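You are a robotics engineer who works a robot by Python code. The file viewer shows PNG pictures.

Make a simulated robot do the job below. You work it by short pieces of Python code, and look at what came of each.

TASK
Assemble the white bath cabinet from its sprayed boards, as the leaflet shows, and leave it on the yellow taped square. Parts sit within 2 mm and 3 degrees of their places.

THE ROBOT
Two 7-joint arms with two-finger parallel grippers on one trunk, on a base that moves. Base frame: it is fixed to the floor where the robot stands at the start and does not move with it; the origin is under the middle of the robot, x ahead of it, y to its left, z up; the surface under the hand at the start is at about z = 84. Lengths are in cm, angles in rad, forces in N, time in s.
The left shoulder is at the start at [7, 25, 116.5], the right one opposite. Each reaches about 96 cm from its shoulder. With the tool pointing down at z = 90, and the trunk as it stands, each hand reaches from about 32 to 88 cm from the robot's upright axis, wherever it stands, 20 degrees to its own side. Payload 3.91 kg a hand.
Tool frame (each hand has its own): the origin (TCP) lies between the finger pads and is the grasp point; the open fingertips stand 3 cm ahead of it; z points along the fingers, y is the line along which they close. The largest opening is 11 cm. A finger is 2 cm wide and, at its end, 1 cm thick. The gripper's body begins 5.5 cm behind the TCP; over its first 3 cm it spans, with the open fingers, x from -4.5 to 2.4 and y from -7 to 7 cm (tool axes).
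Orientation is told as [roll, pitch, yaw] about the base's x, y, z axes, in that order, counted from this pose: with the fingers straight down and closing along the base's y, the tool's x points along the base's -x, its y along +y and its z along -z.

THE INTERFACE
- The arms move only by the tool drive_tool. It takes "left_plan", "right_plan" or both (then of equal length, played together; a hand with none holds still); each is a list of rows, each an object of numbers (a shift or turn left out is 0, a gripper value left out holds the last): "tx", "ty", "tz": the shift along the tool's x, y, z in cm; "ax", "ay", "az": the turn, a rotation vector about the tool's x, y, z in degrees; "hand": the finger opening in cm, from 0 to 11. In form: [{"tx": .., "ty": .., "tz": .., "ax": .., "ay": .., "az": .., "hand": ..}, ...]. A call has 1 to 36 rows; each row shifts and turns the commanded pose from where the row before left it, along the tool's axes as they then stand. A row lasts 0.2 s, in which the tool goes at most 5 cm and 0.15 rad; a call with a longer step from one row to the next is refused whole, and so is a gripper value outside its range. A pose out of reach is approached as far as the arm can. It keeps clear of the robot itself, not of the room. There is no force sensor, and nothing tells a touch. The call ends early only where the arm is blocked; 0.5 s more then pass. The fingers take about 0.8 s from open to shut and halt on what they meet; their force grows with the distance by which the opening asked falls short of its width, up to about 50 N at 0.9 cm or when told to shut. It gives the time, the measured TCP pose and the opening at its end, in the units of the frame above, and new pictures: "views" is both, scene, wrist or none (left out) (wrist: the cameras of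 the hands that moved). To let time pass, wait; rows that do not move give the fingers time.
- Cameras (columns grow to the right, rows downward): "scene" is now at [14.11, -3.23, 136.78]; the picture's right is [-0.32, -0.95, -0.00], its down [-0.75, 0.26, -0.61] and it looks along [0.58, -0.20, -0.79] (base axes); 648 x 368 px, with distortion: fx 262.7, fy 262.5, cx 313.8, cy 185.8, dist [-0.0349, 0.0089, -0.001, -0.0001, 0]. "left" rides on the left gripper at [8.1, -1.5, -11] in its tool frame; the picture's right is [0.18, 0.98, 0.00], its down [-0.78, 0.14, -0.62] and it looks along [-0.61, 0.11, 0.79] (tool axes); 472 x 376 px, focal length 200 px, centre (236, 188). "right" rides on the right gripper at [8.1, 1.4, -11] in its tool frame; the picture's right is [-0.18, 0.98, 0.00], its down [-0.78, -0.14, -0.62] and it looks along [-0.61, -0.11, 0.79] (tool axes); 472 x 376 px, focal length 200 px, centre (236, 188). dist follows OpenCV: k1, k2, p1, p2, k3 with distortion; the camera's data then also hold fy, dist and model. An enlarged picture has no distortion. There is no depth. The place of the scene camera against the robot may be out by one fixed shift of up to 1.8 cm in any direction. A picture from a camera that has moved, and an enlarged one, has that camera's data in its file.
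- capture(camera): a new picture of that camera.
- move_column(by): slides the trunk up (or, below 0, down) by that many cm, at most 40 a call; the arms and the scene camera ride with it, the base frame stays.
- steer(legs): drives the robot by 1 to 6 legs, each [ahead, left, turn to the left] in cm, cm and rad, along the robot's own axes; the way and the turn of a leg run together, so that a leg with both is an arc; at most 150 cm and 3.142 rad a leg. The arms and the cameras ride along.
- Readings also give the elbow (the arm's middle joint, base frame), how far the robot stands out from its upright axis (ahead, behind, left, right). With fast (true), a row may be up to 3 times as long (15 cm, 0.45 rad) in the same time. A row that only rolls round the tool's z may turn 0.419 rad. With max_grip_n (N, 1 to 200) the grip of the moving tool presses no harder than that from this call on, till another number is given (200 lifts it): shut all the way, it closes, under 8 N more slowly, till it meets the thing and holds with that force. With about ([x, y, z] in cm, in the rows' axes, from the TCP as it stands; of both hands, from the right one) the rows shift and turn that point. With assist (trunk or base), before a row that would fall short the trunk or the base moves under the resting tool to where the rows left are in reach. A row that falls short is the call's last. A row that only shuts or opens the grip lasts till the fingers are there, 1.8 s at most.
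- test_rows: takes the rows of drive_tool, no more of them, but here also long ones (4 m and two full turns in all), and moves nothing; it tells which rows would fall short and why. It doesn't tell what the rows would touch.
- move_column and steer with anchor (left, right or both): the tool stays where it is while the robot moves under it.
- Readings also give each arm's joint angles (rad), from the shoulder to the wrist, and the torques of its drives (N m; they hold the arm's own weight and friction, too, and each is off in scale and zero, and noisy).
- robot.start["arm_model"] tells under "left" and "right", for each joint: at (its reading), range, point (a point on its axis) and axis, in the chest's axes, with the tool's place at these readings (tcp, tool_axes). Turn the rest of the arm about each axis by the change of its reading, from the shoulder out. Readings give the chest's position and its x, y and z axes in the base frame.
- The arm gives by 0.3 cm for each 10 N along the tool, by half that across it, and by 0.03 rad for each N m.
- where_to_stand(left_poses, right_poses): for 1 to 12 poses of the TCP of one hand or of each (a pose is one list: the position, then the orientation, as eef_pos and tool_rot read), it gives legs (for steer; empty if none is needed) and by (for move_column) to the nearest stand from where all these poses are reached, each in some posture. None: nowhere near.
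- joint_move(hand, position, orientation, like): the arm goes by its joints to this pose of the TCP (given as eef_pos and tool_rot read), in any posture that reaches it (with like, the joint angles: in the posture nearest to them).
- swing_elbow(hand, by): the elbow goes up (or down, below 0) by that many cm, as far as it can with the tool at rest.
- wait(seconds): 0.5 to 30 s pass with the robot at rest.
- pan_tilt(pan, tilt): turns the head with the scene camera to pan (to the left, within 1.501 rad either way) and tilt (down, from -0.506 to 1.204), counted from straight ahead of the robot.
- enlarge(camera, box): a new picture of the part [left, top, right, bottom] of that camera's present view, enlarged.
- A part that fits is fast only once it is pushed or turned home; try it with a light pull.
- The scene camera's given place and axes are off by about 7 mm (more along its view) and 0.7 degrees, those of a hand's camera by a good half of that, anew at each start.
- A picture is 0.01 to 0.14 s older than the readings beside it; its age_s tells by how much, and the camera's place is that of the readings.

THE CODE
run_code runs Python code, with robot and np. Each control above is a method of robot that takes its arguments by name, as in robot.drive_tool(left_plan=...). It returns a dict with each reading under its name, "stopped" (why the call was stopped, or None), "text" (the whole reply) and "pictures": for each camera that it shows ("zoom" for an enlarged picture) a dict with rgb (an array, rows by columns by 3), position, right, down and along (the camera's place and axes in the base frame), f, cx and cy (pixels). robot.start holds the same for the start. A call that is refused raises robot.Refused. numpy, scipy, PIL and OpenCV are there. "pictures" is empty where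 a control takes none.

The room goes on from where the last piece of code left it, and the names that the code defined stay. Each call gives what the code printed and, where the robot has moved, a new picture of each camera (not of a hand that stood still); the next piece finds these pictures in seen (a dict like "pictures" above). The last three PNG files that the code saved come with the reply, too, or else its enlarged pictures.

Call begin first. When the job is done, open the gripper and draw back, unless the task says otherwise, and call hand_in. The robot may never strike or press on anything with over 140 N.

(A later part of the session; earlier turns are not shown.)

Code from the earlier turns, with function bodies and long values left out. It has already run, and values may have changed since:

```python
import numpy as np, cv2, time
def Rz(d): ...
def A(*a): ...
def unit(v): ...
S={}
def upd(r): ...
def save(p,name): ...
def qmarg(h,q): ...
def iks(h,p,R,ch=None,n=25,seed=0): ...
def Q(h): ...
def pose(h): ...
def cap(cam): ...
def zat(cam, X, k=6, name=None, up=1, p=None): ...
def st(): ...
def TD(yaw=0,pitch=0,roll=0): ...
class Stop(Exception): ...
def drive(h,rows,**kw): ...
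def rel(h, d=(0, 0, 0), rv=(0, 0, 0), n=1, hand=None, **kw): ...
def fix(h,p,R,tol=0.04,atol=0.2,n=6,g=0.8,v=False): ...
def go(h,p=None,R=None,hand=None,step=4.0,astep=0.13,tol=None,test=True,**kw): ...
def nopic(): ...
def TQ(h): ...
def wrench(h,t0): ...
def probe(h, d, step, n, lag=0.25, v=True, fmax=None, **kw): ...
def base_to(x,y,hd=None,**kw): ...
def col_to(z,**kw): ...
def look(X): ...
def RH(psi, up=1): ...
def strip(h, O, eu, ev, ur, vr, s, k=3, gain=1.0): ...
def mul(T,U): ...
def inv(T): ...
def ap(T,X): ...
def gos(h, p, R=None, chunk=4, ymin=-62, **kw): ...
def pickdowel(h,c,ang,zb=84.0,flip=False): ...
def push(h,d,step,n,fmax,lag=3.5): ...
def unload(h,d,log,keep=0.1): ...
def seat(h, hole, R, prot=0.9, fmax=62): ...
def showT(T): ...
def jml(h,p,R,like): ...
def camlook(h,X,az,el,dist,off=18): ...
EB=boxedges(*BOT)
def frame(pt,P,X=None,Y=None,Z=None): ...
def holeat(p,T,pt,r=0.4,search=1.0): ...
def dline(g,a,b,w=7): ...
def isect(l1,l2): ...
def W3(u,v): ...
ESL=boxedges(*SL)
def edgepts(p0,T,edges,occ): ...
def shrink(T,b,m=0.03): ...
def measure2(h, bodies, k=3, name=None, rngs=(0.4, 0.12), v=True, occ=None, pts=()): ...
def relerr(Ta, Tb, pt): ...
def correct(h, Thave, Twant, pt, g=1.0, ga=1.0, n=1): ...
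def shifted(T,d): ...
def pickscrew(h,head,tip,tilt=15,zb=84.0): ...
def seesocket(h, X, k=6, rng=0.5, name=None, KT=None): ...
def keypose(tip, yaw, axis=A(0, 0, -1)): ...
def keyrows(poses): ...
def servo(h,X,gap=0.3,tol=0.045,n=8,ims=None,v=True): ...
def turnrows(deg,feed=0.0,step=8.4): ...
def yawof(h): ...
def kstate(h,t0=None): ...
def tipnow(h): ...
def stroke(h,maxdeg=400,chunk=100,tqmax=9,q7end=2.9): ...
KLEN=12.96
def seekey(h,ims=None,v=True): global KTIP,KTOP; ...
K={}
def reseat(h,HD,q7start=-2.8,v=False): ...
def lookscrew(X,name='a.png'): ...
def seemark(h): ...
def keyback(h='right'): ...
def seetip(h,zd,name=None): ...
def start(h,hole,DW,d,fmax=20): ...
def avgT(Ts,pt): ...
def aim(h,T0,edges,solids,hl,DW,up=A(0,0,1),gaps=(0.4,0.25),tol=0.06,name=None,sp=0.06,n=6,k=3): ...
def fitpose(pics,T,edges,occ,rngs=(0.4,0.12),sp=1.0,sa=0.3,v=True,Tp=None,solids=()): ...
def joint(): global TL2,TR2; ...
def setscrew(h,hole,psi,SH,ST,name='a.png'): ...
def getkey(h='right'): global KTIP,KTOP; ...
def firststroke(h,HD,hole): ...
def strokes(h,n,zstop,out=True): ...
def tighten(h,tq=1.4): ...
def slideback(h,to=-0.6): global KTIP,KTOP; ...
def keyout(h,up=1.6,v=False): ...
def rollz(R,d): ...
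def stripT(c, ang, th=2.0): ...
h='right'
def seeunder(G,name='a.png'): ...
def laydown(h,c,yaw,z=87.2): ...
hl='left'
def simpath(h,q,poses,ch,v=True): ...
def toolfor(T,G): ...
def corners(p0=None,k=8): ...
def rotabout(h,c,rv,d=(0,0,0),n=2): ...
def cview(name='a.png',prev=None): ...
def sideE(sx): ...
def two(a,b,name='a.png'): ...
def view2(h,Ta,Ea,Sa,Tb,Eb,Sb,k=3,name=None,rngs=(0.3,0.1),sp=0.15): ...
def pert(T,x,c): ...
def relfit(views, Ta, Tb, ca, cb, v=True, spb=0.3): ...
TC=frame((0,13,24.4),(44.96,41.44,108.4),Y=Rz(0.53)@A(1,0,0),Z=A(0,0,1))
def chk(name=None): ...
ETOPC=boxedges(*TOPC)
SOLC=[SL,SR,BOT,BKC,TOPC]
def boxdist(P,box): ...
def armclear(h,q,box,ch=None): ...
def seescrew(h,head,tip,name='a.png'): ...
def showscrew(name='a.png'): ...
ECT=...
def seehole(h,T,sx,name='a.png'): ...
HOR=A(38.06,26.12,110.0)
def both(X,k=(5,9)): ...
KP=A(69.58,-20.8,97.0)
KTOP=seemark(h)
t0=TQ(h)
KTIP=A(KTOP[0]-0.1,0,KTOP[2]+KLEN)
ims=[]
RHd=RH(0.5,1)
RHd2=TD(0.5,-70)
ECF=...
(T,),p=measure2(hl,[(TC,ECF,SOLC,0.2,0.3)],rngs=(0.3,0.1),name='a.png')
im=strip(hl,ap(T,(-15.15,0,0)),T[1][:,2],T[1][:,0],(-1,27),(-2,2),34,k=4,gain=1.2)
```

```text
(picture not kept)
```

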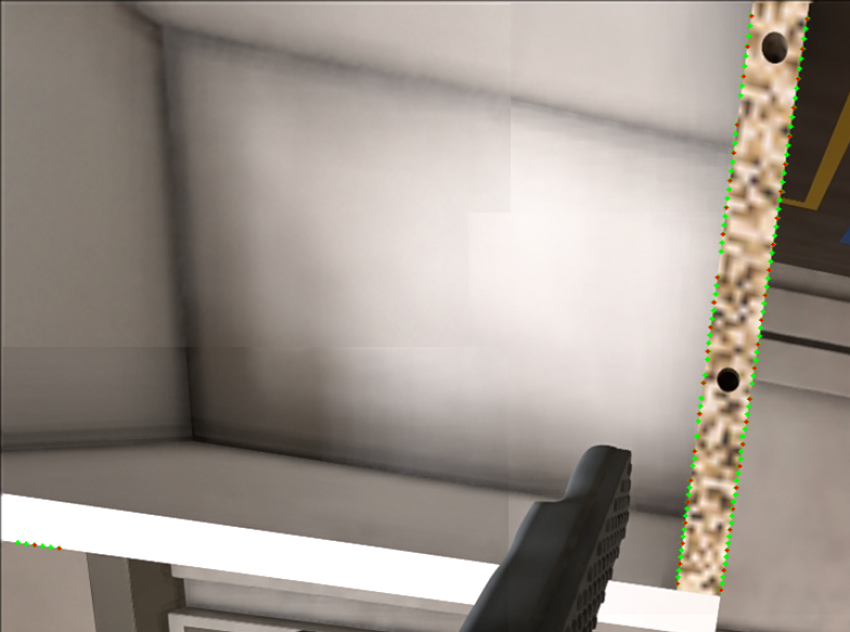

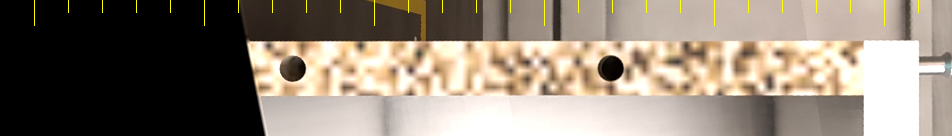

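```python
nopic()
Rp=TD(0.55,-75); Pp=ap(T,(-15.15,1.2,16))
gos(hl,Pp-Rp[:,2]*7,Rp,hand=4); go(hl,Pp,Rp,step=1.5,tol=0.07); t0=TQ(hl); drive(hl,[dict(hand=2.2),dict(),dict(hand=0),dict(),dict(),dict()]); print(S['left_opening'],wrench(hl,t0).round(1))
HD=A(HOR[0],HOR[1],113.1)
gos(h,*keypose(HD+A(0,0,5),60)); print(Q(h)); gos(h,*keypose(HD+A(0,0,2.5),150)); st()
ims=[]; seekey(h,ims); Xs,ang,sc,z=seesocket(h,HD,rng=0.5,KT=(KTIP,KTOP),name=ims); print(Xs,ang,sc); save(ims[0],'a.png'); save(ims[1],'b.png')
```

```text
1.56 [ 2.2  1.7 -1.9]
[ 1.559  0.904 -1.426  1.962  1.623 -1.693  0.014]
left [32.99 56.57 99.96] rpy [ -0.2 -75.2   0.7] open 1.56 q [ 0.46  0.48 -1.51  1.84 -0.85 -1.4   1.7 ] elb [  8.  92. 112.]
right [ 38.29  26.17 128.25] rpy [  0.5  -0.6 149.9] open 7.53 q [ 1.51  0.9  -1.43  1.96  1.58 -1.68 -1.56] elb [ 18.  -5. 144.]
base [-15.   50.5   0.1] chestz 145.2 t 2520.3
 key top [ 0.    0.05 -0.22] mark 0.911 tip [ 0.07 -0.09 12.74] 0.89 0.77
[ 38.34  26.2  113.1 ] 57.17503290771299 (0.04, 0.038)
at 2520 s; pictures: scene, right, left, n.png, a.png, b.png
```

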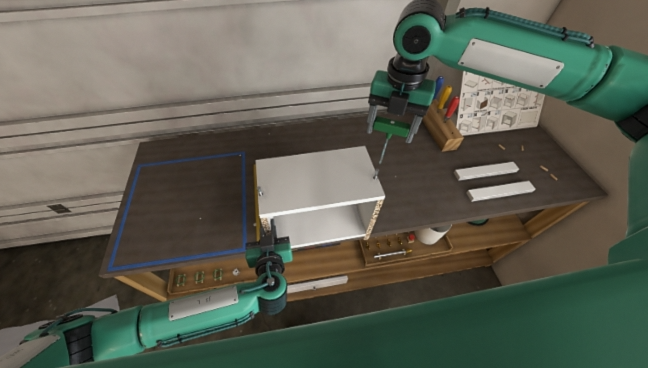

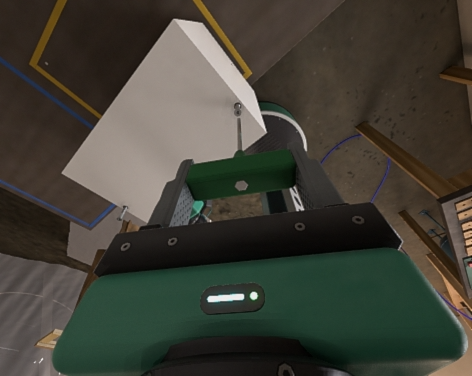

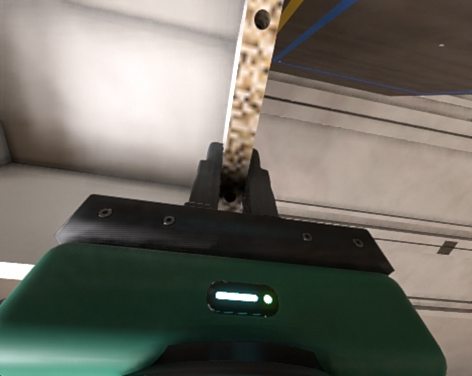

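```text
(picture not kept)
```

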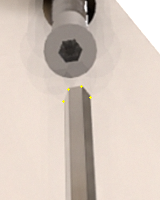

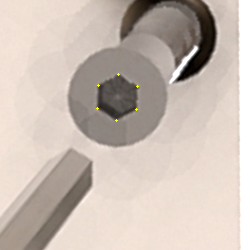

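```python
nopic()
(T,),p=measure2(h,[(TC,ECT,SOLC,0.2,0.3)],rngs=(0.3,0.1)); HOR=ap(T,(15.15,6,26)); print(HOR); HOR[2]=110.0
go(h,*keypose(Xs+A(0,0,2.2),200),test=False)
firststroke(h,Xs,HOR); lookscrew(K['HD'])
```

```text
fit shift [0.19 0.06 0.05] turn [ 0.2  -0.19 -0.13] -Y+Z:31/0.014 +Y+Z:127/0.006 -X+Z:58/0.006 +X+Z:71/0.005 +X-Y:97/0.009 +X+Y:97/0.003
[ 38.2597402   26.27407945 110.00315385]
 key top [ 0.    0.05 -0.22] mark 0.907 tip [ 0.09 -0.09 12.74] 0.83 0.66
seat 0.52
turned 313 [0.12, 0.23, 0.17, 0.25] sank 0.25 [ 38.26  26.27 112.64]
at 2538 s; pictures: scene, right, n.png, a.png
```

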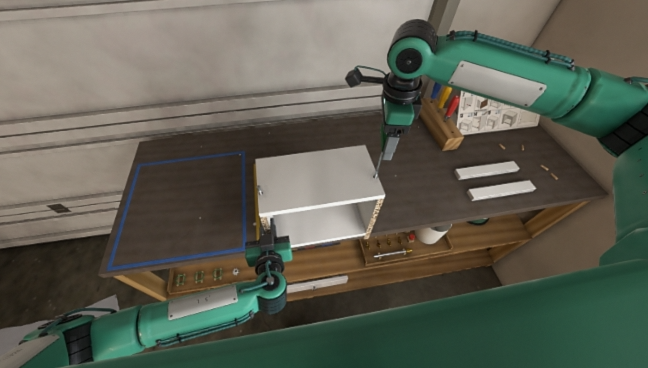

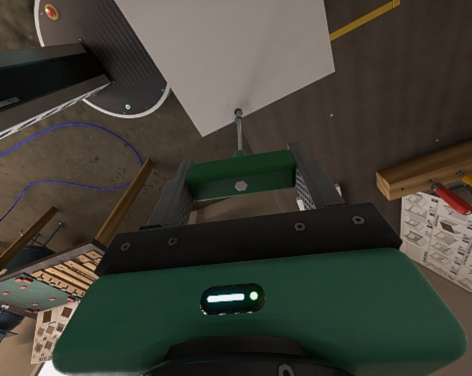

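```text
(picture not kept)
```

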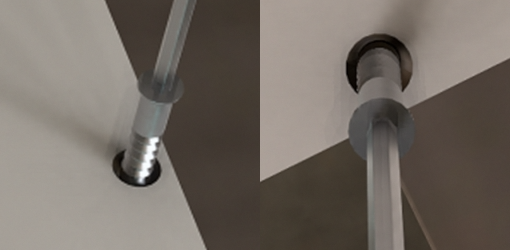

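```python
nopic()
import time; t_=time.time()
try: strokes(h,4,110.05)
finally: lookscrew(K['HD']); print(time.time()-t_, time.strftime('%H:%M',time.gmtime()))
```

```text
key top [ 0.    0.05 -0.25] mark 0.908 tip [ 0.09 -0.08 12.71] 0.80 0.70
seat 0.34 turned 305 tq [0.21, 0.27] sank 0.12 head [ 38.    26.2  112.42]
 key top [ 0.    0.05 -0.27] mark 0.914 tip [ 0.04 -0.04 12.69] 0.84 0.68
seat 0.28 turned 303 tq [0.34, 0.31] sank 0.32 head [ 38.06  26.19 112.16]
 key top [0.   0.04 0.4 ] mark 0.909 tip [ 0.22  0.04 13.36] 0.73 0.55
not seated 0.03 [ 0.02  0.03 -0.03] 44 (0.03, 0.028)
 key top [0.   0.04 0.4 ] mark 0.909 tip [-2.000e-02  1.000e-02  1.336e+01] 0.86 0.68
seat 0.31 turned 302 tq [0.38, 0.34] sank 0.31 head [ 38.24  26.31 111.9 ]
 key top [0.   0.05 0.38] mark 0.909 tip [-0.06 -0.02 13.34] 0.77 0.62
seat 0.34 turned 304 tq [0.44, 0.46] sank 0.13 head [ 38.1   26.2  111.68]
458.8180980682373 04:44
at 2633 s; pictures: scene, right, n.png, a.png
```

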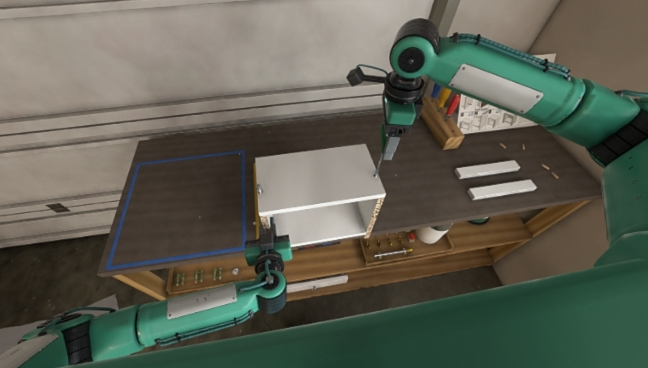

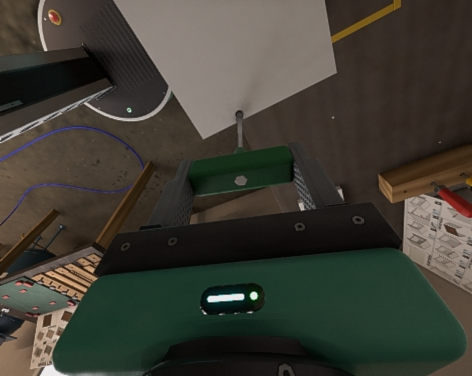

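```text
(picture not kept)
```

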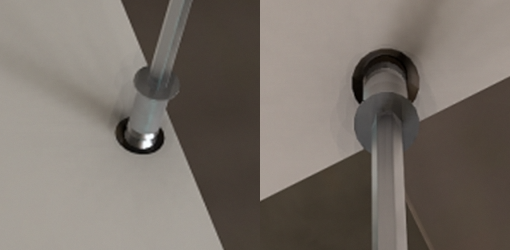

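```python
nopic()
def run(n,zstop):
    for i in range(n):
        if KTOP[2]>0.3: slideback(h,-0.6)
        try: strokes(h,1,zstop)
        except Stop as ex:
            if 'slipped' in str(ex): print(ex); continue
            raise
        if K['HD'][2]-zstop<0.06 or TQ(h)[6]>1.3: break
t_=time.time()
try: run(4,110.05)
finally: lookscrew(K['HD']); print(time.time()-t_)
```

```text
slid back [ 0.    0.04 -0.57] [-0.02  0.12 12.43]
 key top [ 0.    0.04 -0.59] mark 0.912 tip [-0.12  0.   12.37] 0.83 0.65
seat 0.32 turned 305 tq [0.52, 0.51] sank 0.27 head [ 38.08  26.17 111.42]
 key top [ 0.    0.04 -0.58] mark 0.920 tip [ 0.18  0.04 12.38] 0.77 0.52
not seated 0.05 [-0.03  0.02 -0.04] 45 (0.028, 0.03)
 key top [ 0.    0.04 -0.58] mark 0.918 tip [ 0.31  0.07 12.38] 0.70 0.46
not seated 0.09 [-0.03 -0.01 -0.06] 47 (0.04, 0.033)
 key top [ 0.    0.04 -0.58] mark 0.916 tip [ 0.4   0.09 12.38] 0.65 0.47
not seated 0.1 [-0.01  0.03 -0.01] 48 (0.04, 0.032)
 key top [ 0.    0.04 -0.58] mark 0.913 tip [ 0.6   0.12 12.38] 0.57 0.41
seat 1.22 turned 304 tq [0.0, 0.02] sank 0.37 head [ 38.08  26.28 110.87]
 key top [ 0.    0.04 -0.58] mark 0.911 tip [ 0.94  0.16 12.38] 0.52 0.63
seat 1.21 turned 299 tq [0.02, 0.01] sank -0.13 head [ 37.71  26.12 110.47]
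 key top [ 0.    0.04 -0.59] mark 0.917 tip [ 0.6   0.13 12.37] 0.72 0.76
STOPPED stopped in row 1 (right hand): the arm was blocked; the commanded pose is now the measured one
593.3657047748566
Traceback (most recent call last):
  File "code219", line 11, in <module>
    try: run(4,110.05)
         ~~~^^^^^^^^^^
  File "code219", line 5, in run
    try: strokes(h,1,zstop)
         ~~~~~~~^^^^^^^^^^^
Stop: stopped in row 1 (right hand): the arm was blocked; the commanded pose is now the measured one
at 2734 s; pictures: scene, right, n.png, a.png
```

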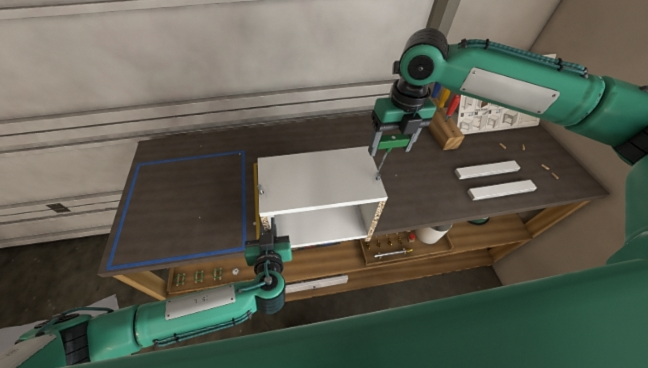

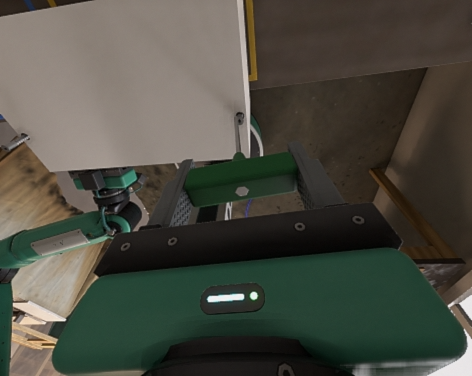

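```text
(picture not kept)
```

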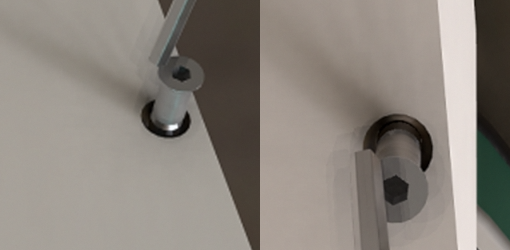

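```python
nopic()
st(); rel(h,(0,0,3),n=3); rel(h,(3,3,0),n=2)
KTIP=A(-0.1,0.0,12.38); ims=[]; seekey(h,ims); seekey(h,ims); seekey(h,ims); save(np.hstack(ims),'b.png')
(T,),p=measure2(h,[(TC,ECT,SOLC,0.2,0.3)],rngs=(0.4,0.1)); HOR=ap(T,(15.15,6,26)); print(HOR); showT(T)
z=zat('scene',HOR+A(0,0,1),12,'a.png')
```

```text
left [32.91 56.37 99.91] rpy [ -0.2 -75.1  -0.8] open 1.56 q [ 0.46  0.5  -1.51  1.86 -0.84 -1.37  1.68] elb [  8.  93. 112.]
right [ 37.18  25.45 123.6 ] rpy [  -2.9   -0.8 -177.1] open 7.54 q [ 1.36  0.95 -1.36  1.99  1.51 -1.62 -2.16] elb [ 16.  -6. 140.]
base [-15.   50.5   0.1] chestz 144.49 t 2734.2
 key top [ 0.    0.09 -0.85] mark 0.907 tip [-0.34 -0.45 12.11] 0.67 0.30
 key top [ 0.    0.09 -0.85] mark 0.907 tip [-0.64 -0.48 12.11] 0.64 0.30
 key top [ 0.    0.09 -0.85] mark 0.907 tip [-0.78 -0.43 12.11] 0.59 0.29
fit shift [-0.02 -0.27  0.22] turn [-0.52  1.22 -0.28] -Y+Z:52/0.036 +Y+Z:30/0.034 -X+Z:69/0.003 +X+Z:27/0.046
[ 37.97775527  25.95855103 110.43741353]
o [31.36 40.85 84.44] X [ 0.004 -1.     0.009] Y [ 1.     0.004 -0.021] Z [0.021 0.009 1.   ]
at 2737 s; pictures: scene, right, n.png, b.png, a.png
```

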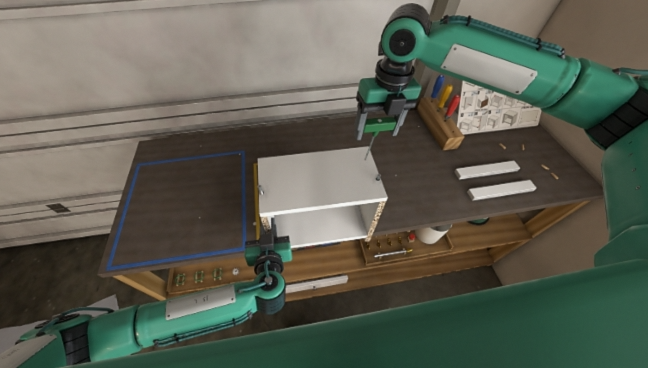

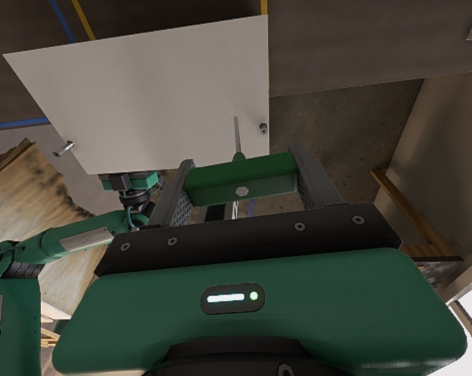

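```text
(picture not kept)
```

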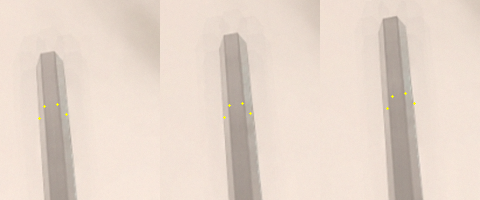

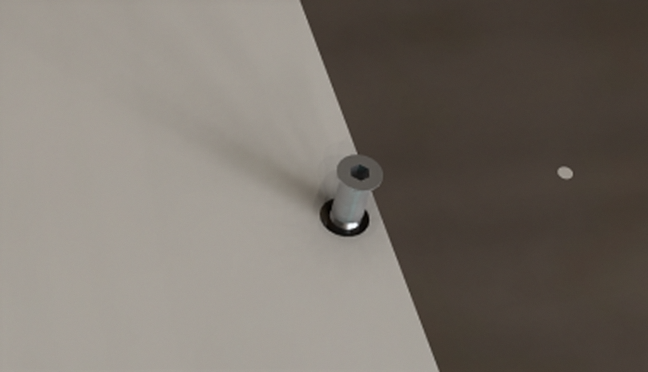

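```python
nopic()
KTIP=A(0.9,-0.3,12.11); ims=[]; seekey(h,ims); seekey(h,ims); save(np.hstack(ims),'b.png')
T0=(TC[0],Rz(-1.4)@TC[1]); T0=(ap(TC,(-15.15,1,0))+A(-0.1,-0.2,0)-T0[1]@A(-15.15,1,0),T0[1])
(T,),p=measure2(h,[(T0,ECT,SOLC,0.4,0.6)],rngs=(0.7,0.3,0.1),name='a.png'); HOR=ap(T,(15.15,6,26)); print(HOR); showT(T)
ims=[]; zs=[]
for yaw,d in((180,A(0,0,0)),(90,A(0,0,0)),(0,A(0,0,0))):
    go(h,*keypose(HOR+A(0,0,4.5),yaw),test=False); Xs,ang,sc,z=seesocket(h,HOR+A(0,0,1.4),rng=0.4,KT=(KTIP,KTOP),name=ims); print(Xs.round(2),round(ang),sc); zs.append((A(z['position']),unit(Xs-z['position'])))
M=sum(np.eye(3)-np.outer(d,d) for o,d in zs); Xh=np.linalg.solve(M,sum((np.eye(3)-np.outer(d,d))@o for o,d in zs)); print('head',Xh); save(np.hstack(ims),'c.png')
```

```text
key top [ 0.    0.09 -0.85] mark 0.907 tip [ 0.55 -0.34 12.11] 0.75 0.76
 key top [ 0.    0.09 -0.85] mark 0.907 tip [ 0.55 -0.36 12.11] 0.74 0.73
fit shift [ 0.08 -0.05  0.12] turn [ 0.47 -0.21 -0.39] -Y+Z:68/0.005 +Y+Z:126/0.004 -X+Z:67/0.005 +X+Z:68/0.004
[ 37.22912761  25.88745966 109.9704335 ]
o [31.66 41.38 84.08] X [-0.022 -1.    -0.008] Y [ 1.    -0.022  0.003] Z [-0.004 -0.008  1.   ]
[ 37.17  25.96 111.37] 47 (0.04, 0.036)
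[ 37.15  25.96 111.37] 49 (0.04, 0.035)
[ 37.19  25.94 111.37] 47 (0.04, 0.033)
head [ 37.16813702  25.94756258 111.39922604]
at 2743 s; pictures: scene, right, b.png, a.png, c.png
```

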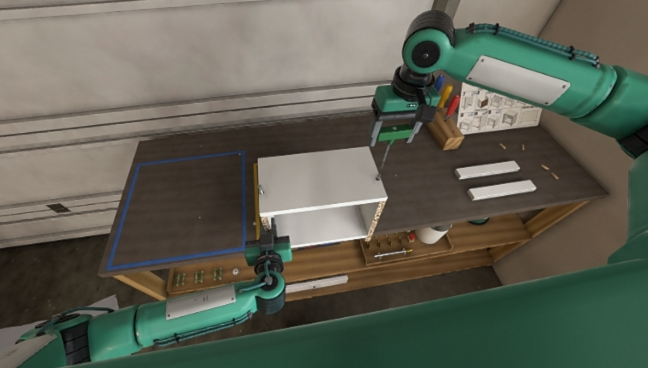

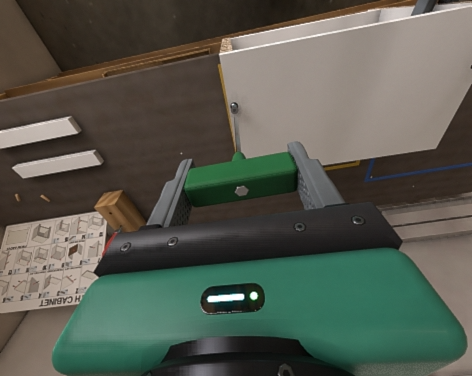

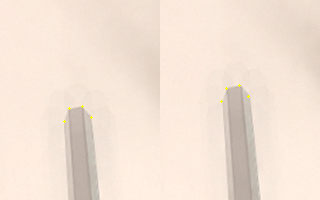

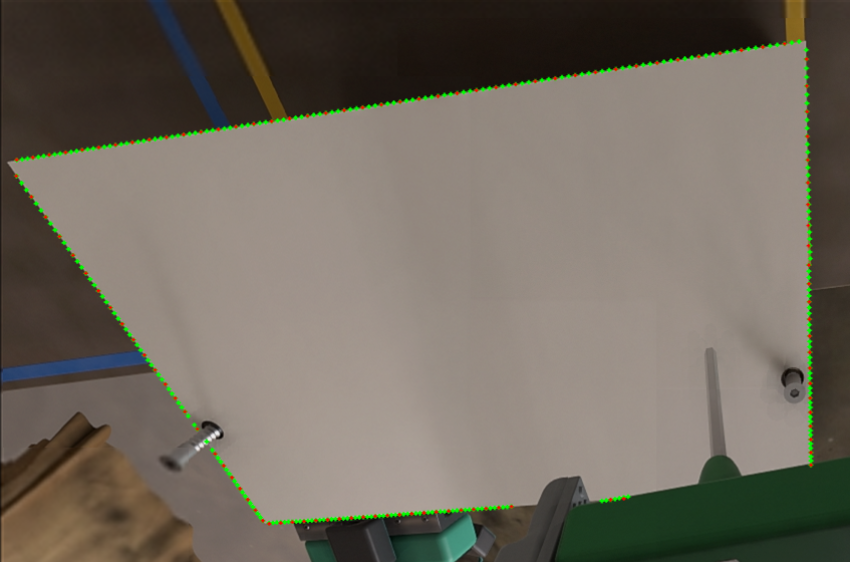

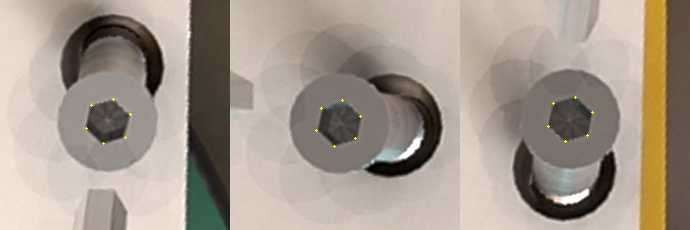

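```python
nopic()
code='''
FAIL=[]
def reseat(h,HD,q7start=-2.8,v=False):
    back=np.degrees(Q(h)[6]-q7start)
    if back>40:
        n=int(np.ceil((back-30)/23.5)); drive(h,[dict(az=float(-(back-30)/n))]*n)
    for tr in range(5):
        go(h,*keypose(HD+A(0,0,2.2),yawof(h)),test=False); k0=KTIP.copy(); seekey(h)
        if np.linalg.norm((KTIP-k0)[:2])>0.12: go(h,*keypose(HD+A(0,0,2.2),yawof(h)),test=False); seekey(h)
        if np.linalg.norm((KTIP-KTOP)[:2])>1.0: raise Stop('key askew')
        Xs,ang,sc,z=seesocket(h,HD,rng=0.35,KT=(KTIP,KTOP)); y=yawof(h); ymax=y+np.degrees(Q(h)[6]-q7start)
        if sc[0]<0.018: raise Stop('socket not seen')
        yt=ymax-((ymax-(ang-30))%60)
        if abs(yt-y)>1.5: drive(h,turnrows(y-yt))
        go(h,*keypose(Xs+A(0,0,0.45),yt),test=False,step=1)
        X,a2,d=servo(h,Xs,gap=0.25,tol=0.05,v=v); z1=zat(h,X,10)
        log=probe(h,(0,0,-1),0.15,3,lag=0.22,v=False); dep=HD[2]-tipnow(h)[2]
        for j in range(4):
            lag=sum([log[-1][0]-log[-1][1]]) if j==0 else lag+log[-1][0]-log[-1][1]
            if lag>0.22 or dep>0.55: break
            log=probe(h,(0,0,-1),0.15,1,lag=1,v=False); dep=HD[2]-tipnow(h)[2]
        if dep>0.6: rel(h,(0,0,dep+1.5),n=3); raise Stop('key beside the screw?')
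        if dep>0.19: return X,dep,ang,sc,tr
        FAIL.append(np.hstack([z1['rgb'][88:288,136:336],zat(h,X,10)['rgb'][88:288,136:336],zat('scene',X,16)['rgb'][86:286,224:424]]))
        print('not seated',round(dep,2),d.round(2),round(ang),sc); rel(h,(0,0,1.5),n=2)
    raise Stop('seat')
def straighten(h,to=-0.5):
    # key seated: loosen the grip, stand the hand plumb over the tip, squeeze again
    global KTOP,KTIP
    tip=tipnow(h); y=yawof(h); drive(h,[dict(hand=0),dict()],max_grip_n=8); R=TD(y)
    go(h,tip-R@A(0,0.0,to+KLEN)+A(0,0,-0.12),R,step=0.25,astep=0.012,test=False)
    drive(h,[dict(hand=0),dict(),dict(),dict()],max_grip_n=200); KTOP=seemark(h); t=ap(inv(cap(h)['tool']),tip); KTIP=A(t[0],t[1],KTOP[2]+KLEN); print(' straightened',KTOP.round(2),t.round(2))
'''
exec(code); open('/workdir/runs/start0/lib.py','a').write(code)
TC=frame((15.15,6,26),(37.17,25.95,110),Y=Rz(-1.25)@A(1,0,0),Z=A(0,0,1))
K['HD']=A(37.17,25.95,111.40)
go(h,*keypose(K['HD']+A(0,0,3),100),test=False); go(h,*keypose(K['HD']+A(0,0,2.5),190),test=False)
try:
    X,dep,ang,sc,tr=reseat(h,K['HD'],v=True); print(dep); lookscrew(X,'b.png')
finally:
    if FAIL: save(np.vstack(FAIL[-3:]),'a.png')
```

```text
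key top [ 0.    0.09 -0.85] mark 0.907 tip [ 0.55 -0.34 12.11] 0.85 0.71
servo [-0.22 -0.05 -0.32] 30 (0.0, 0.028)
servo [ 0.   -0.02 -0.01] 51 (0.015, 0.028)
0.25529567854184165
at 2755 s; pictures: scene, right, n.png, b.png
```

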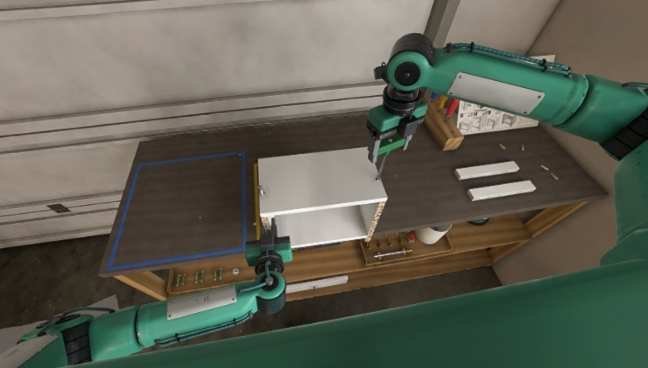

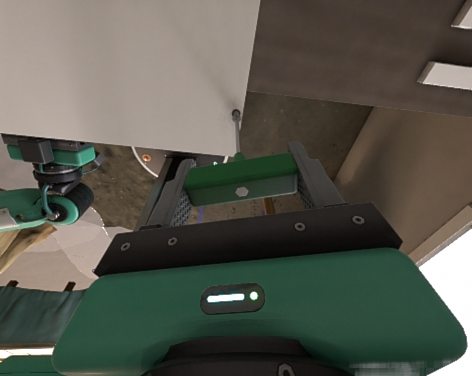

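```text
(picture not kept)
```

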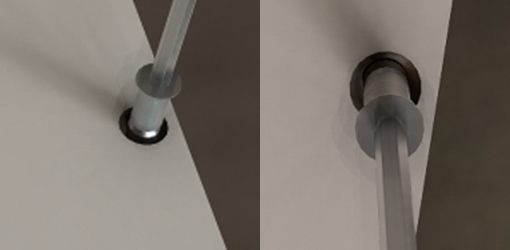

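```python
nopic()
straighten(h,-0.87); lookscrew(X,'a.png')
done,tq=stroke(h,chunk=155,tqmax=1.3); t=tipnow(h); K['HD']=A(X[0],X[1],111.40-0.3*done/360); print(done,tq,t,K['HD'])
keyout(h,2.3); ims=[]; seekey(h,ims); seekey(h,ims); save(np.hstack(ims),'b.png')
```

```text
straightened [ 0.    0.06 -0.84] [-0.13 -0.05 12.05]
304.4846887496318 [0.62, 0.61] [ 37.20984225  25.89648612 110.88262053] [ 37.19        25.89       111.14626276]
 key top [ 0.    0.05 -0.86] mark 0.917 tip [-0.13 -0.04 12.1 ] 0.85 0.78
 key top [ 0.    0.05 -0.86] mark 0.923 tip [-0.13 -0.04 12.1 ] 0.86 0.78
at 2771 s; pictures: scene, right, n.png, a.png, b.png
```

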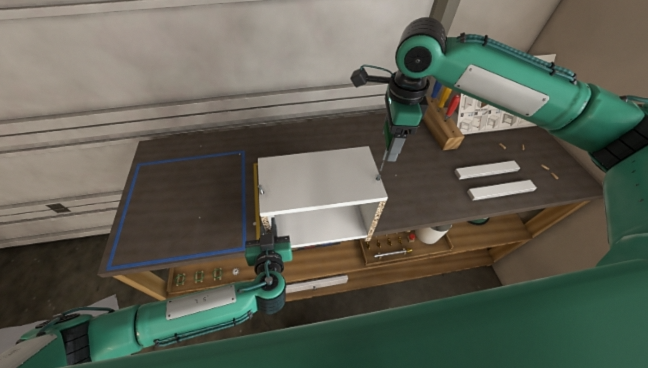

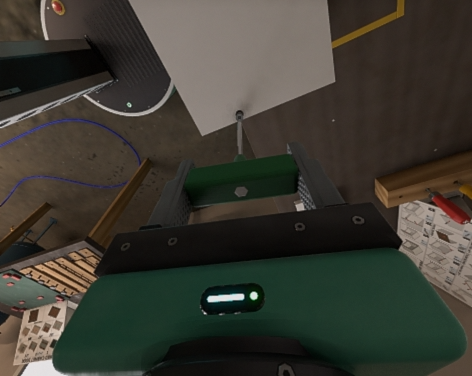

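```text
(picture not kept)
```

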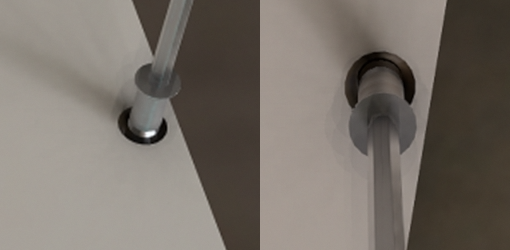

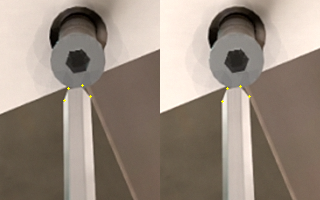

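```python
nopic()
code='''
def strokes(h,n,zstop,tmin=0.06):
    for i in range(n):
        if K.get('in'): keyout(h); K['in']=False
        HD=K['HD']; X,dep,ang,sc,tr=reseat(h,HD); K['in']=True
        if KTOP[2]>0.3: slideback(h,-0.7)
        if np.linalg.norm((KTIP-KTOP)[:2])>0.4: straighten(h,KTOP[2])
        z0=tipnow(h)[2]; room=(HD[2]-zstop)/0.3*360
        done,tq=stroke(h,maxdeg=min(room,40),chunk=40,tqmax=1.3)
        if tq and tq[-1]<tmin: raise Stop('no torque %s'%tq)
        if tq and tq[-1]<=1.3: d2,t2=stroke(h,maxdeg=room-done,chunk=140,tqmax=1.3); done+=d2; tq+=t2
        t=tipnow(h); K['HD']=HD=A(X[0],X[1],0.3*(t[2]+0.3)+0.7*(HD[2]-0.3*done/360))
        print('seat %.2f turned %.0f tq %s sank %.2f head %s'%(dep,done,tq,z0-t[2],HD.round(2)))
        if HD[2]-zstop<0.06 or (tq and tq[-1]>1.3): break
'''
exec(code); open('/workdir/runs/start0/lib.py','a').write(code)
K['in']=False; FAIL.clear(); t_=time.time()
try: strokes(h,4,110.08)
finally:
    lookscrew(K['HD']); print(time.time()-t_)
    if FAIL: save(np.vstack(FAIL[-3:]),'b.png')
```

```text
key top [ 0.    0.05 -0.86] mark 0.913 tip [-0.14 -0.06 12.1 ] 0.82 0.55
seat 0.29 turned 306 tq [0.28, 0.68, 0.68] sank 0.25 head [ 37.21  25.85 110.9 ]
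 key top [ 0.    0.05 -0.85] mark 0.910 tip [-0.2  -0.05 12.11] 0.85 0.61
seat 0.26 turned 307 tq [0.77, 0.59, 0.61] sank 0.35 head [ 37.19  25.84 110.62]
 key top [ 0.    0.05 -0.86] mark 0.913 tip [-0.19 -0.05 12.1 ] 0.82 0.58
seat 0.35 turned 305 tq [0.77, 0.83, 0.78] sank 0.22 head [ 37.2   25.8  110.36]
 key top [ 0.    0.05 -0.87] mark 0.909 tip [-0.23 -0.05 12.09] 0.84 0.57
not seated -0.02 [-0.01  0.03  0.13] 47 (0.04, 0.039)
 key top [ 0.    0.05 -0.87] mark 0.907 tip [-0.24 -0.02 12.09] 0.82 0.67
seat 0.29 turned 305 tq [0.85, 0.84, 0.47] sank 0.30 head [ 37.1   25.82 110.1 ]
548.8991351127625
at 2858 s; pictures: scene, right, n.png, a.png, b.png
```

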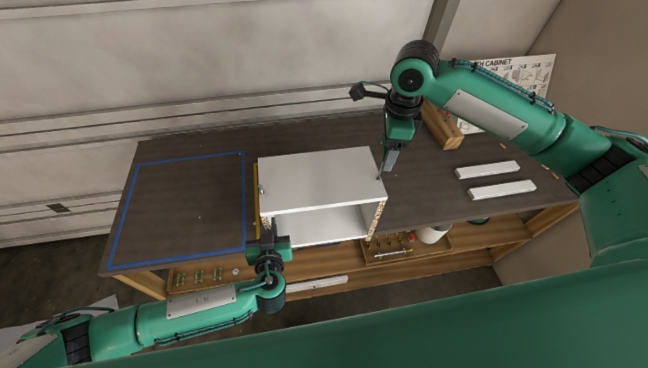

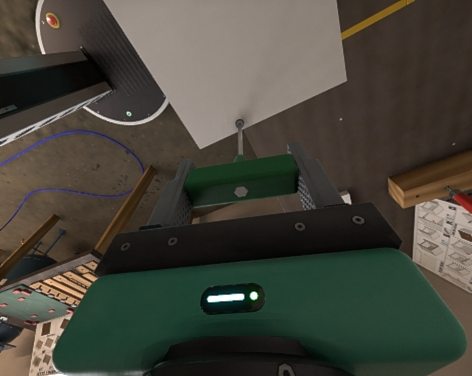

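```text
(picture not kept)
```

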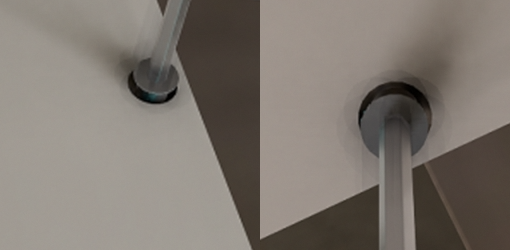

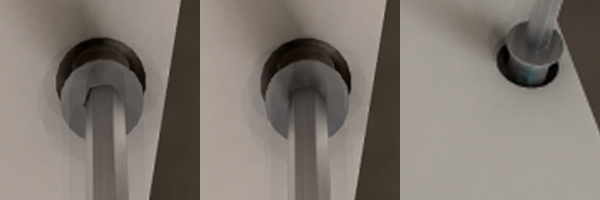

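```python
nopic()
code='''
def headpos(h,HD,name='c.png'):
    if K.get('in'): keyout(h); K['in']=False
    ims=[]; zs=[]; y0=yawof(h); s=1 if Q(h)[6]>0 else -1
    for i in range(3):
        go(h,*keypose(HD+A(0,0,3),y0+s*90*i),test=False); Xs,ang,sc,z=seesocket(h,HD,rng=0.35,KT=(KTIP,KTOP),name=ims); zs.append((A(z['position']),unit(Xs-z['position'])))
    M=sum(np.eye(3)-np.outer(d,d) for o,d in zs); Xh=np.linalg.solve(M,sum((np.eye(3)-np.outer(d,d))@o for o,d in zs)); print('head',Xh.round(2),round(ang),sc); save(np.hstack(ims),name); return Xh
'''
exec(code); open('/workdir/runs/start0/lib.py','a').write(code)
print(tipnow(h)); Xh=headpos(h,K['HD']+A(0,0,0.15))
```

```text
[ 37.19974991  25.73698329 109.77146521]
head [ 37.26  25.88 110.1 ] 47 (0.04, 0.036)
at 2871 s; pictures: scene, right, n.png, c.png
```

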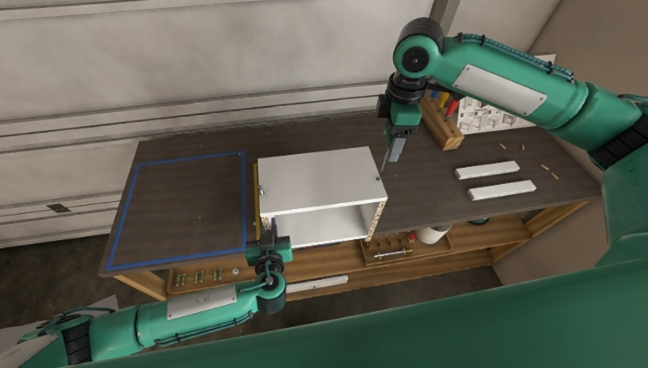

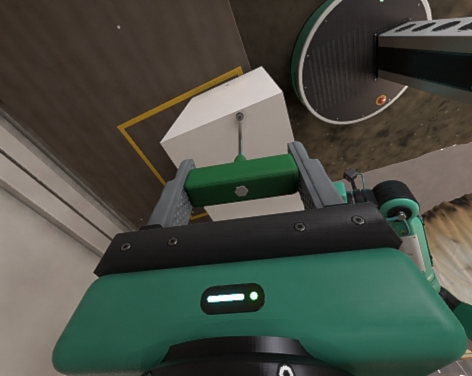

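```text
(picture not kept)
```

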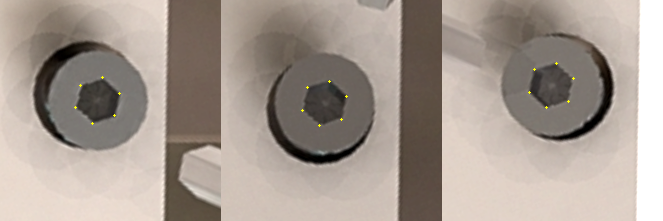

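```python
nopic()
code='''
def tighten(h,tq=1.4,n=3,first=0):
    for i in range(n):
        if K.get('in'): keyout(h); K['in']=False
        X,dep,ang,sc,tr=reseat(h,K['HD']); K['in']=True; d0=0
        if first and i==0: d0,t0_=stroke(h,maxdeg=first,chunk=50,tqmax=tq-0.15); print(t0_)
        done,t=stroke(h,chunk=10,tqmax=tq-0.15); done+=d0; K['HD']=A(X[0],X[1],K['HD'][2]-0.3*done/360); print('seat %.2f turned %.0f'%(dep,done),t,K['HD'].round(2))
        if max(t)<0.3: raise Stop('no torque')
        if t[-1]>tq-0.15:
            for j in range(3):
                if TQ(h)[6]>tq+0.1: break
                drive(h,turnrows(1.5)); print(TQ(h)[6],end=' ')
            return True
    return False
'''
exec(code); open('/workdir/runs/start0/lib.py','a').write(code)
K['HD']=A(Xh[0],Xh[1],110.1); FAIL.clear()
try: print(tighten(h,n=2,first=150))
finally:
    lookscrew(K['HD'])
    if FAIL: save(np.vstack(FAIL[-3:]),'b.png')
```

```text
key top [ 0.    0.05 -0.87] mark 0.913 tip [-0.29 -0.03 12.09] 0.83 0.65
not seated -0.12 [ 0.03 -0.02  0.01] 47 (0.04, 0.039)
 key top [ 0.    0.04 -0.41] mark 0.909 tip [-3.000e-01 -1.000e-02  1.255e+01] 0.77 0.65
[0.92, 0.58, 0.9]
seat 0.23 turned 305 [0.97, 0.97, 0.8, 0.65, 0.89, 0.52, 0.9, 0.86, 0.91, 0.72, 0.77, 0.98, 0.97, 0.9, 0.95, 0.97] [ 37.31  25.77 109.85]
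 key top [ 0.    0.05 -0.02] mark 0.909 tip [-0.36 -0.02 12.94] 0.81 0.78
seat 0.27 turned 150 [0.95, 1.03, 1.05, 0.97, 0.93, 0.95, 0.94, 1.02, 0.99, 1.02, 0.9, 1.04, 0.68, 1.18, 1.7] [ 37.26  25.83 109.72]
True
at 2928 s; pictures: scene, right, n.png, a.png, b.png
```

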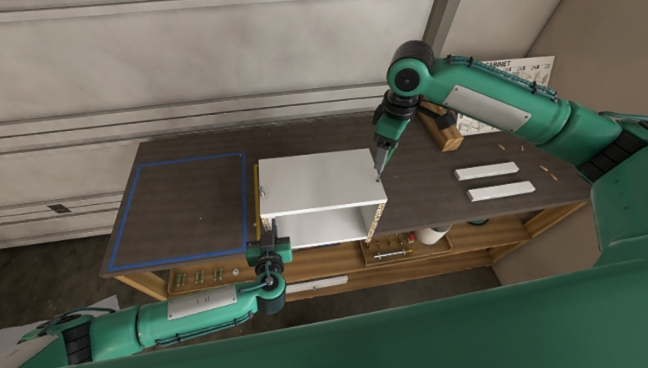

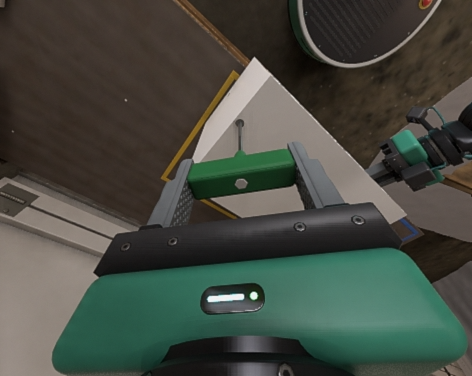

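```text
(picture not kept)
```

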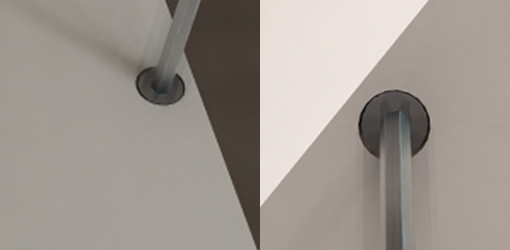

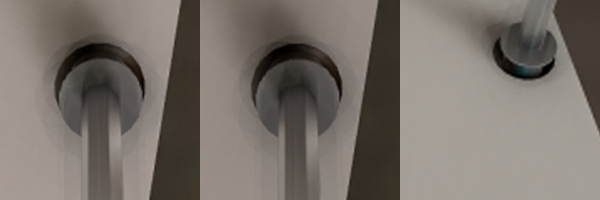

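```python
nopic()
for i in range(14):
    t=TQ(h)[6]
    if t<0.03: break
    drive(h,turnrows(-max(0.8,t*2.6)))
straighten(h,-0.7); keyout(h,3); K['in']=False; rel(h,(0,0,5),n=2)
gos(h,*keypose(A(38,42,118),60)); ims=[]; seekey(h,ims); seekey(h,ims)
gos(h,*keypose(A(38,53,117.5),10))
(T,),p=measure2(h,[(TC,ECT,SOLC,0.3,0.5)],rngs=(0.6,0.3,0.1),name='a.png'); HOL=ap(T,(-15.15,6,26)); print(HOL); showT(T); save(np.hstack(ims),'b.png')
gos(h,*keypose(HOL+A(0,0,6.1),10)); Xh=headpos(h,HOL+A(0,0,3.1)); st()
```

```text
go: off [-0.17 -0.07  0.71] [-0.5 -0.2  0. ]
 straightened [ 0.    0.06 -0.23] [-0.19  0.03 12.89]
 key top [ 0.    0.05 -0.23] mark 0.907 tip [-0.07 -0.02 12.73] 0.78 0.70
 key top [ 0.    0.05 -0.23] mark 0.907 tip [-0.07 -0.02 12.73] 0.78 0.71
fit shift [-0.16 -0.03  0.05] turn [-0.6   0.27  0.02] -Y+Z:125/0.012 +Y+Z:67/0.022 -X+Z:58/0.008 +X+Z:72/0.012 -Y-Z:124/0.004 -X-Y:36/0.004 +X-Y:21/0.014
[ 37.67044259  56.22563809 109.87955193]
o [31.22 40.94 84.07] X [-0.022 -1.     0.011] Y [ 1.    -0.022 -0.005] Z [0.005 0.011 1.   ]
head [ 37.57  56.37 113.17] 22 (0.04, 0.036)
left [33.   56.38 99.81] rpy [ -0.5 -75.1  -0.8] open 1.56 q [ 0.46  0.49 -1.51  1.84 -0.85 -1.37  1.7 ] elb [  8.  92. 113.]
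right [ 37.73  56.22 128.77] rpy [ 3.000e-01  1.000e-01 -1.702e+02] open 7.49 q [ 1.53  0.19 -1.45  1.66  1.53 -1.69 -1.85] elb [ 31.  20. 144.]
base [-15.   50.5   0.1] chestz 145.39 t 2951.0
at 2951 s; pictures: scene, right, a.png, b.png, c.png
```

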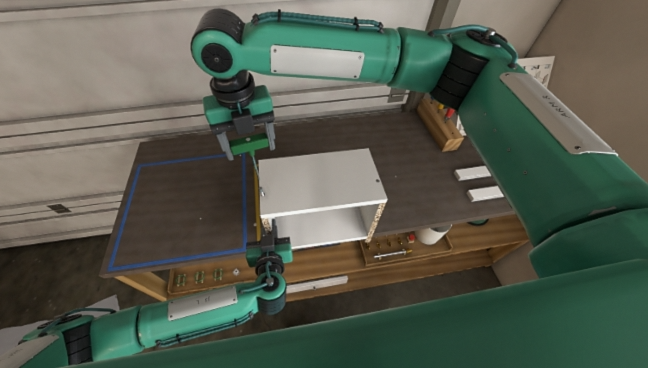

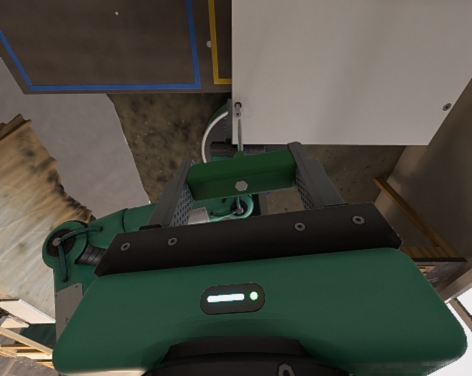

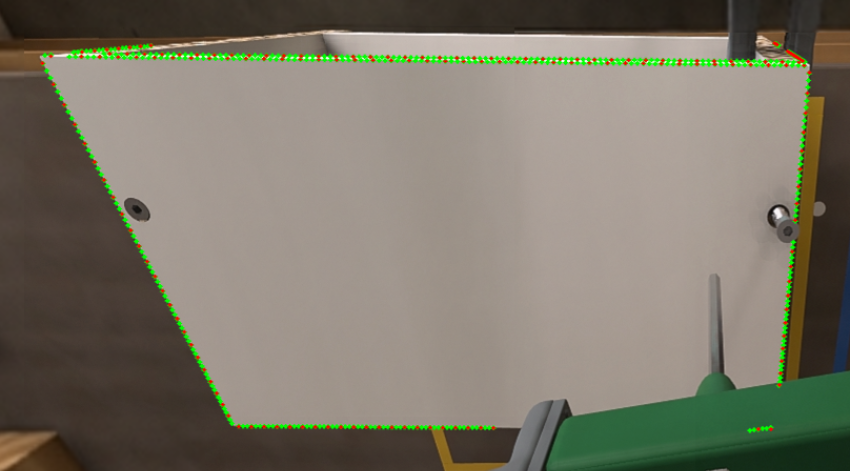

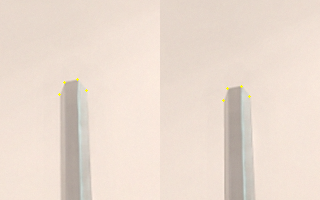

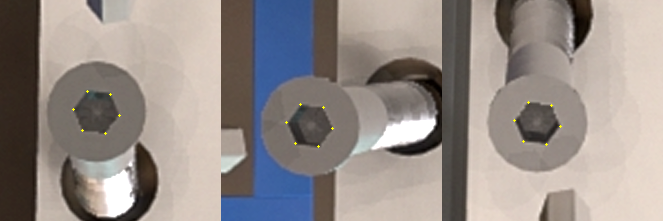

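```python
nopic()
K['HD']=A(Xh[0],Xh[1],113.1); K['in']=False; FAIL.clear(); t_=time.time()
try:
    strokes(h,1,110.0,tmin=-1); strokes(h,3,110.0)
finally:
    lookscrew(K['HD']); print(time.time()-t_)
    if FAIL: save(np.vstack(FAIL[-3:]),'b.png')
```

```text
key top [ 0.    0.05 -0.25] mark 0.906 tip [-0.06 -0.   12.71] 0.88 0.73
seat 0.42 turned 315 tq [0.16, 0.23, 0.18] sank 0.31 head [ 37.64  56.47 112.79]
 key top [0.   0.05 0.16] mark 0.904 tip [-6.000e-02  1.000e-02  1.312e+01] 0.89 0.75
seat 0.38 turned 304 tq [0.22, 0.29, 0.28] sank 0.22 head [ 37.79  56.3  112.52]
 key top [0.   0.05 0.16] mark 0.906 tip [-0.06  0.   13.12] 0.88 0.74
seat 0.32 turned 304 tq [0.3, 0.29, 0.3] sank 0.29 head [ 37.77  56.37 112.25]
 key top [0.   0.05 0.16] mark 0.902 tip [-0.07  0.   13.12] 0.89 0.74
seat 0.36 turned 302 tq [0.34, 0.36, 0.4] sank 0.15 head [ 37.81  56.35 112.01]
337.63289499282837
at 3030 s; pictures: scene, right, n.png, a.png
```

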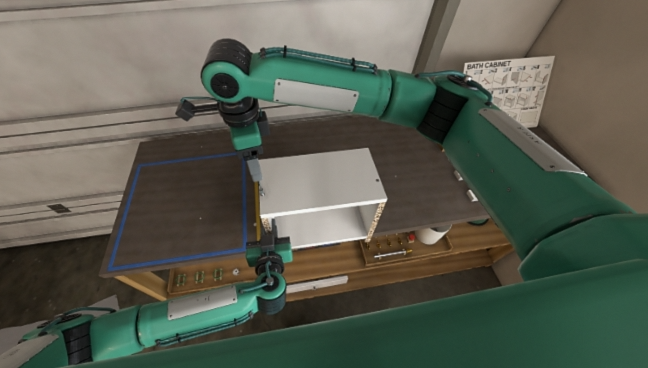

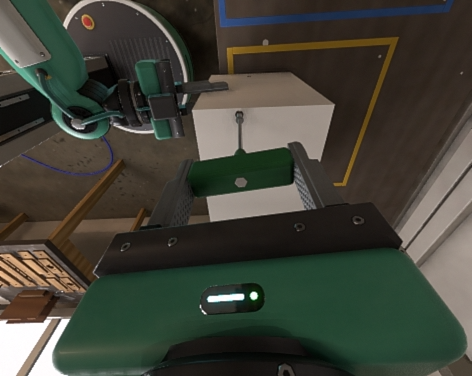

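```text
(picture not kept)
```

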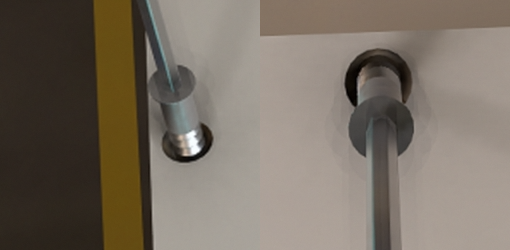

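```python
nopic()
FAIL.clear(); t_=time.time()
try: strokes(h,4,110.0)
finally:
    lookscrew(K['HD']); print(time.time()-t_)
    if FAIL: save(np.vstack(FAIL[-3:]),'b.png')
```

```text
key top [0.   0.05 0.16] mark 0.902 tip [-0.07  0.   13.12] 0.88 0.72
not seated -0.19 [0.05 0.01 0.03] 9 (0.04, 0.032)
 key top [0.   0.05 0.16] mark 0.902 tip [-5.000e-02  1.000e-02  1.312e+01] 0.88 0.73
seat 0.35 turned 306 tq [0.41, 0.4, 0.52] sank 0.24 head [ 37.77  56.44 111.75]
 key top [0.   0.05 0.17] mark 0.900 tip [-9.000e-02  1.000e-02  1.313e+01] 0.88 0.72
seat 0.33 turned 305 tq [0.44, 0.53, 0.54] sank 0.22 head [ 37.73  56.38 111.49]
 key top [0.   0.05 0.17] mark 0.898 tip [-0.09  0.   13.13] 0.89 0.68
seat 0.34 turned 304 tq [0.53, 0.63, 0.63] sank 0.25 head [ 37.73  56.35 111.23]
 key top [0.   0.05 0.17] mark 0.898 tip [-0.1   0.   13.13] 0.88 0.53
seat 0.29 turned 305 tq [0.49, 0.43, 0.75] sank 0.22 head [ 37.71  56.26 110.99]
379.80656814575195
at 3120 s; pictures: scene, right, n.png, a.png, b.png
```

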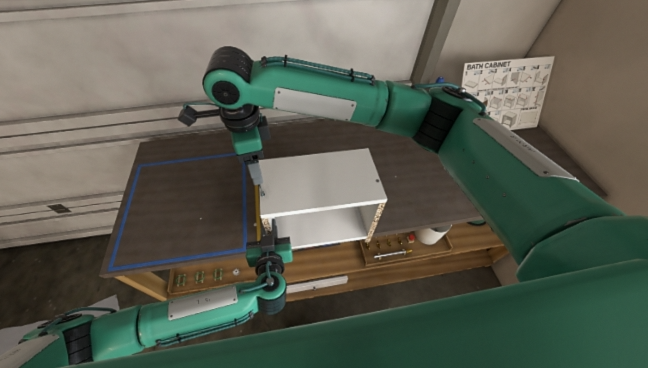

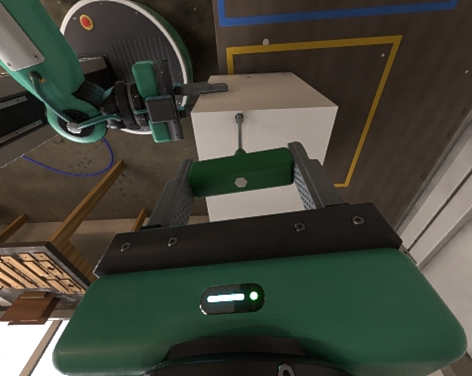

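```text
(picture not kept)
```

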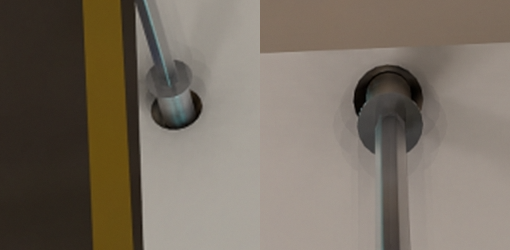

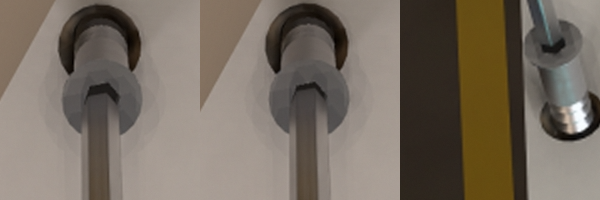

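```python
nopic()
FAIL.clear(); t_=time.time()
try: strokes(h,3,110.0)
finally:
    lookscrew(K['HD']); print(time.time()-t_)
    if FAIL: save(np.vstack(FAIL[-3:]),'b.png')
```

```text
key top [0.   0.05 0.17] mark 0.904 tip [-1.100e-01  1.000e-02  1.313e+01] 0.89 0.67
seat 0.32 turned 305 tq [0.71, 0.77, 0.77] sank 0.24 head [ 37.78  56.29 110.73]
 key top [0.   0.05 0.17] mark 0.905 tip [ 0.15  0.04 13.13] 0.83 0.52
 key top [0.   0.05 0.17] mark 0.906 tip [-0.1   0.   13.13] 0.89 0.63
seat 0.39 turned 305 tq [0.81, 0.84, 0.84] sank 0.17 head [ 37.73  56.38 110.48]
 key top [0.   0.05 0.17] mark 0.906 tip [-0.12  0.   13.13] 0.88 0.67
seat 0.28 turned 305 tq [0.91, 0.91, 0.91] sank 0.29 head [ 37.79  56.34 110.22]
276.3990972042084
at 3190 s; pictures: scene, right, n.png, a.png
```

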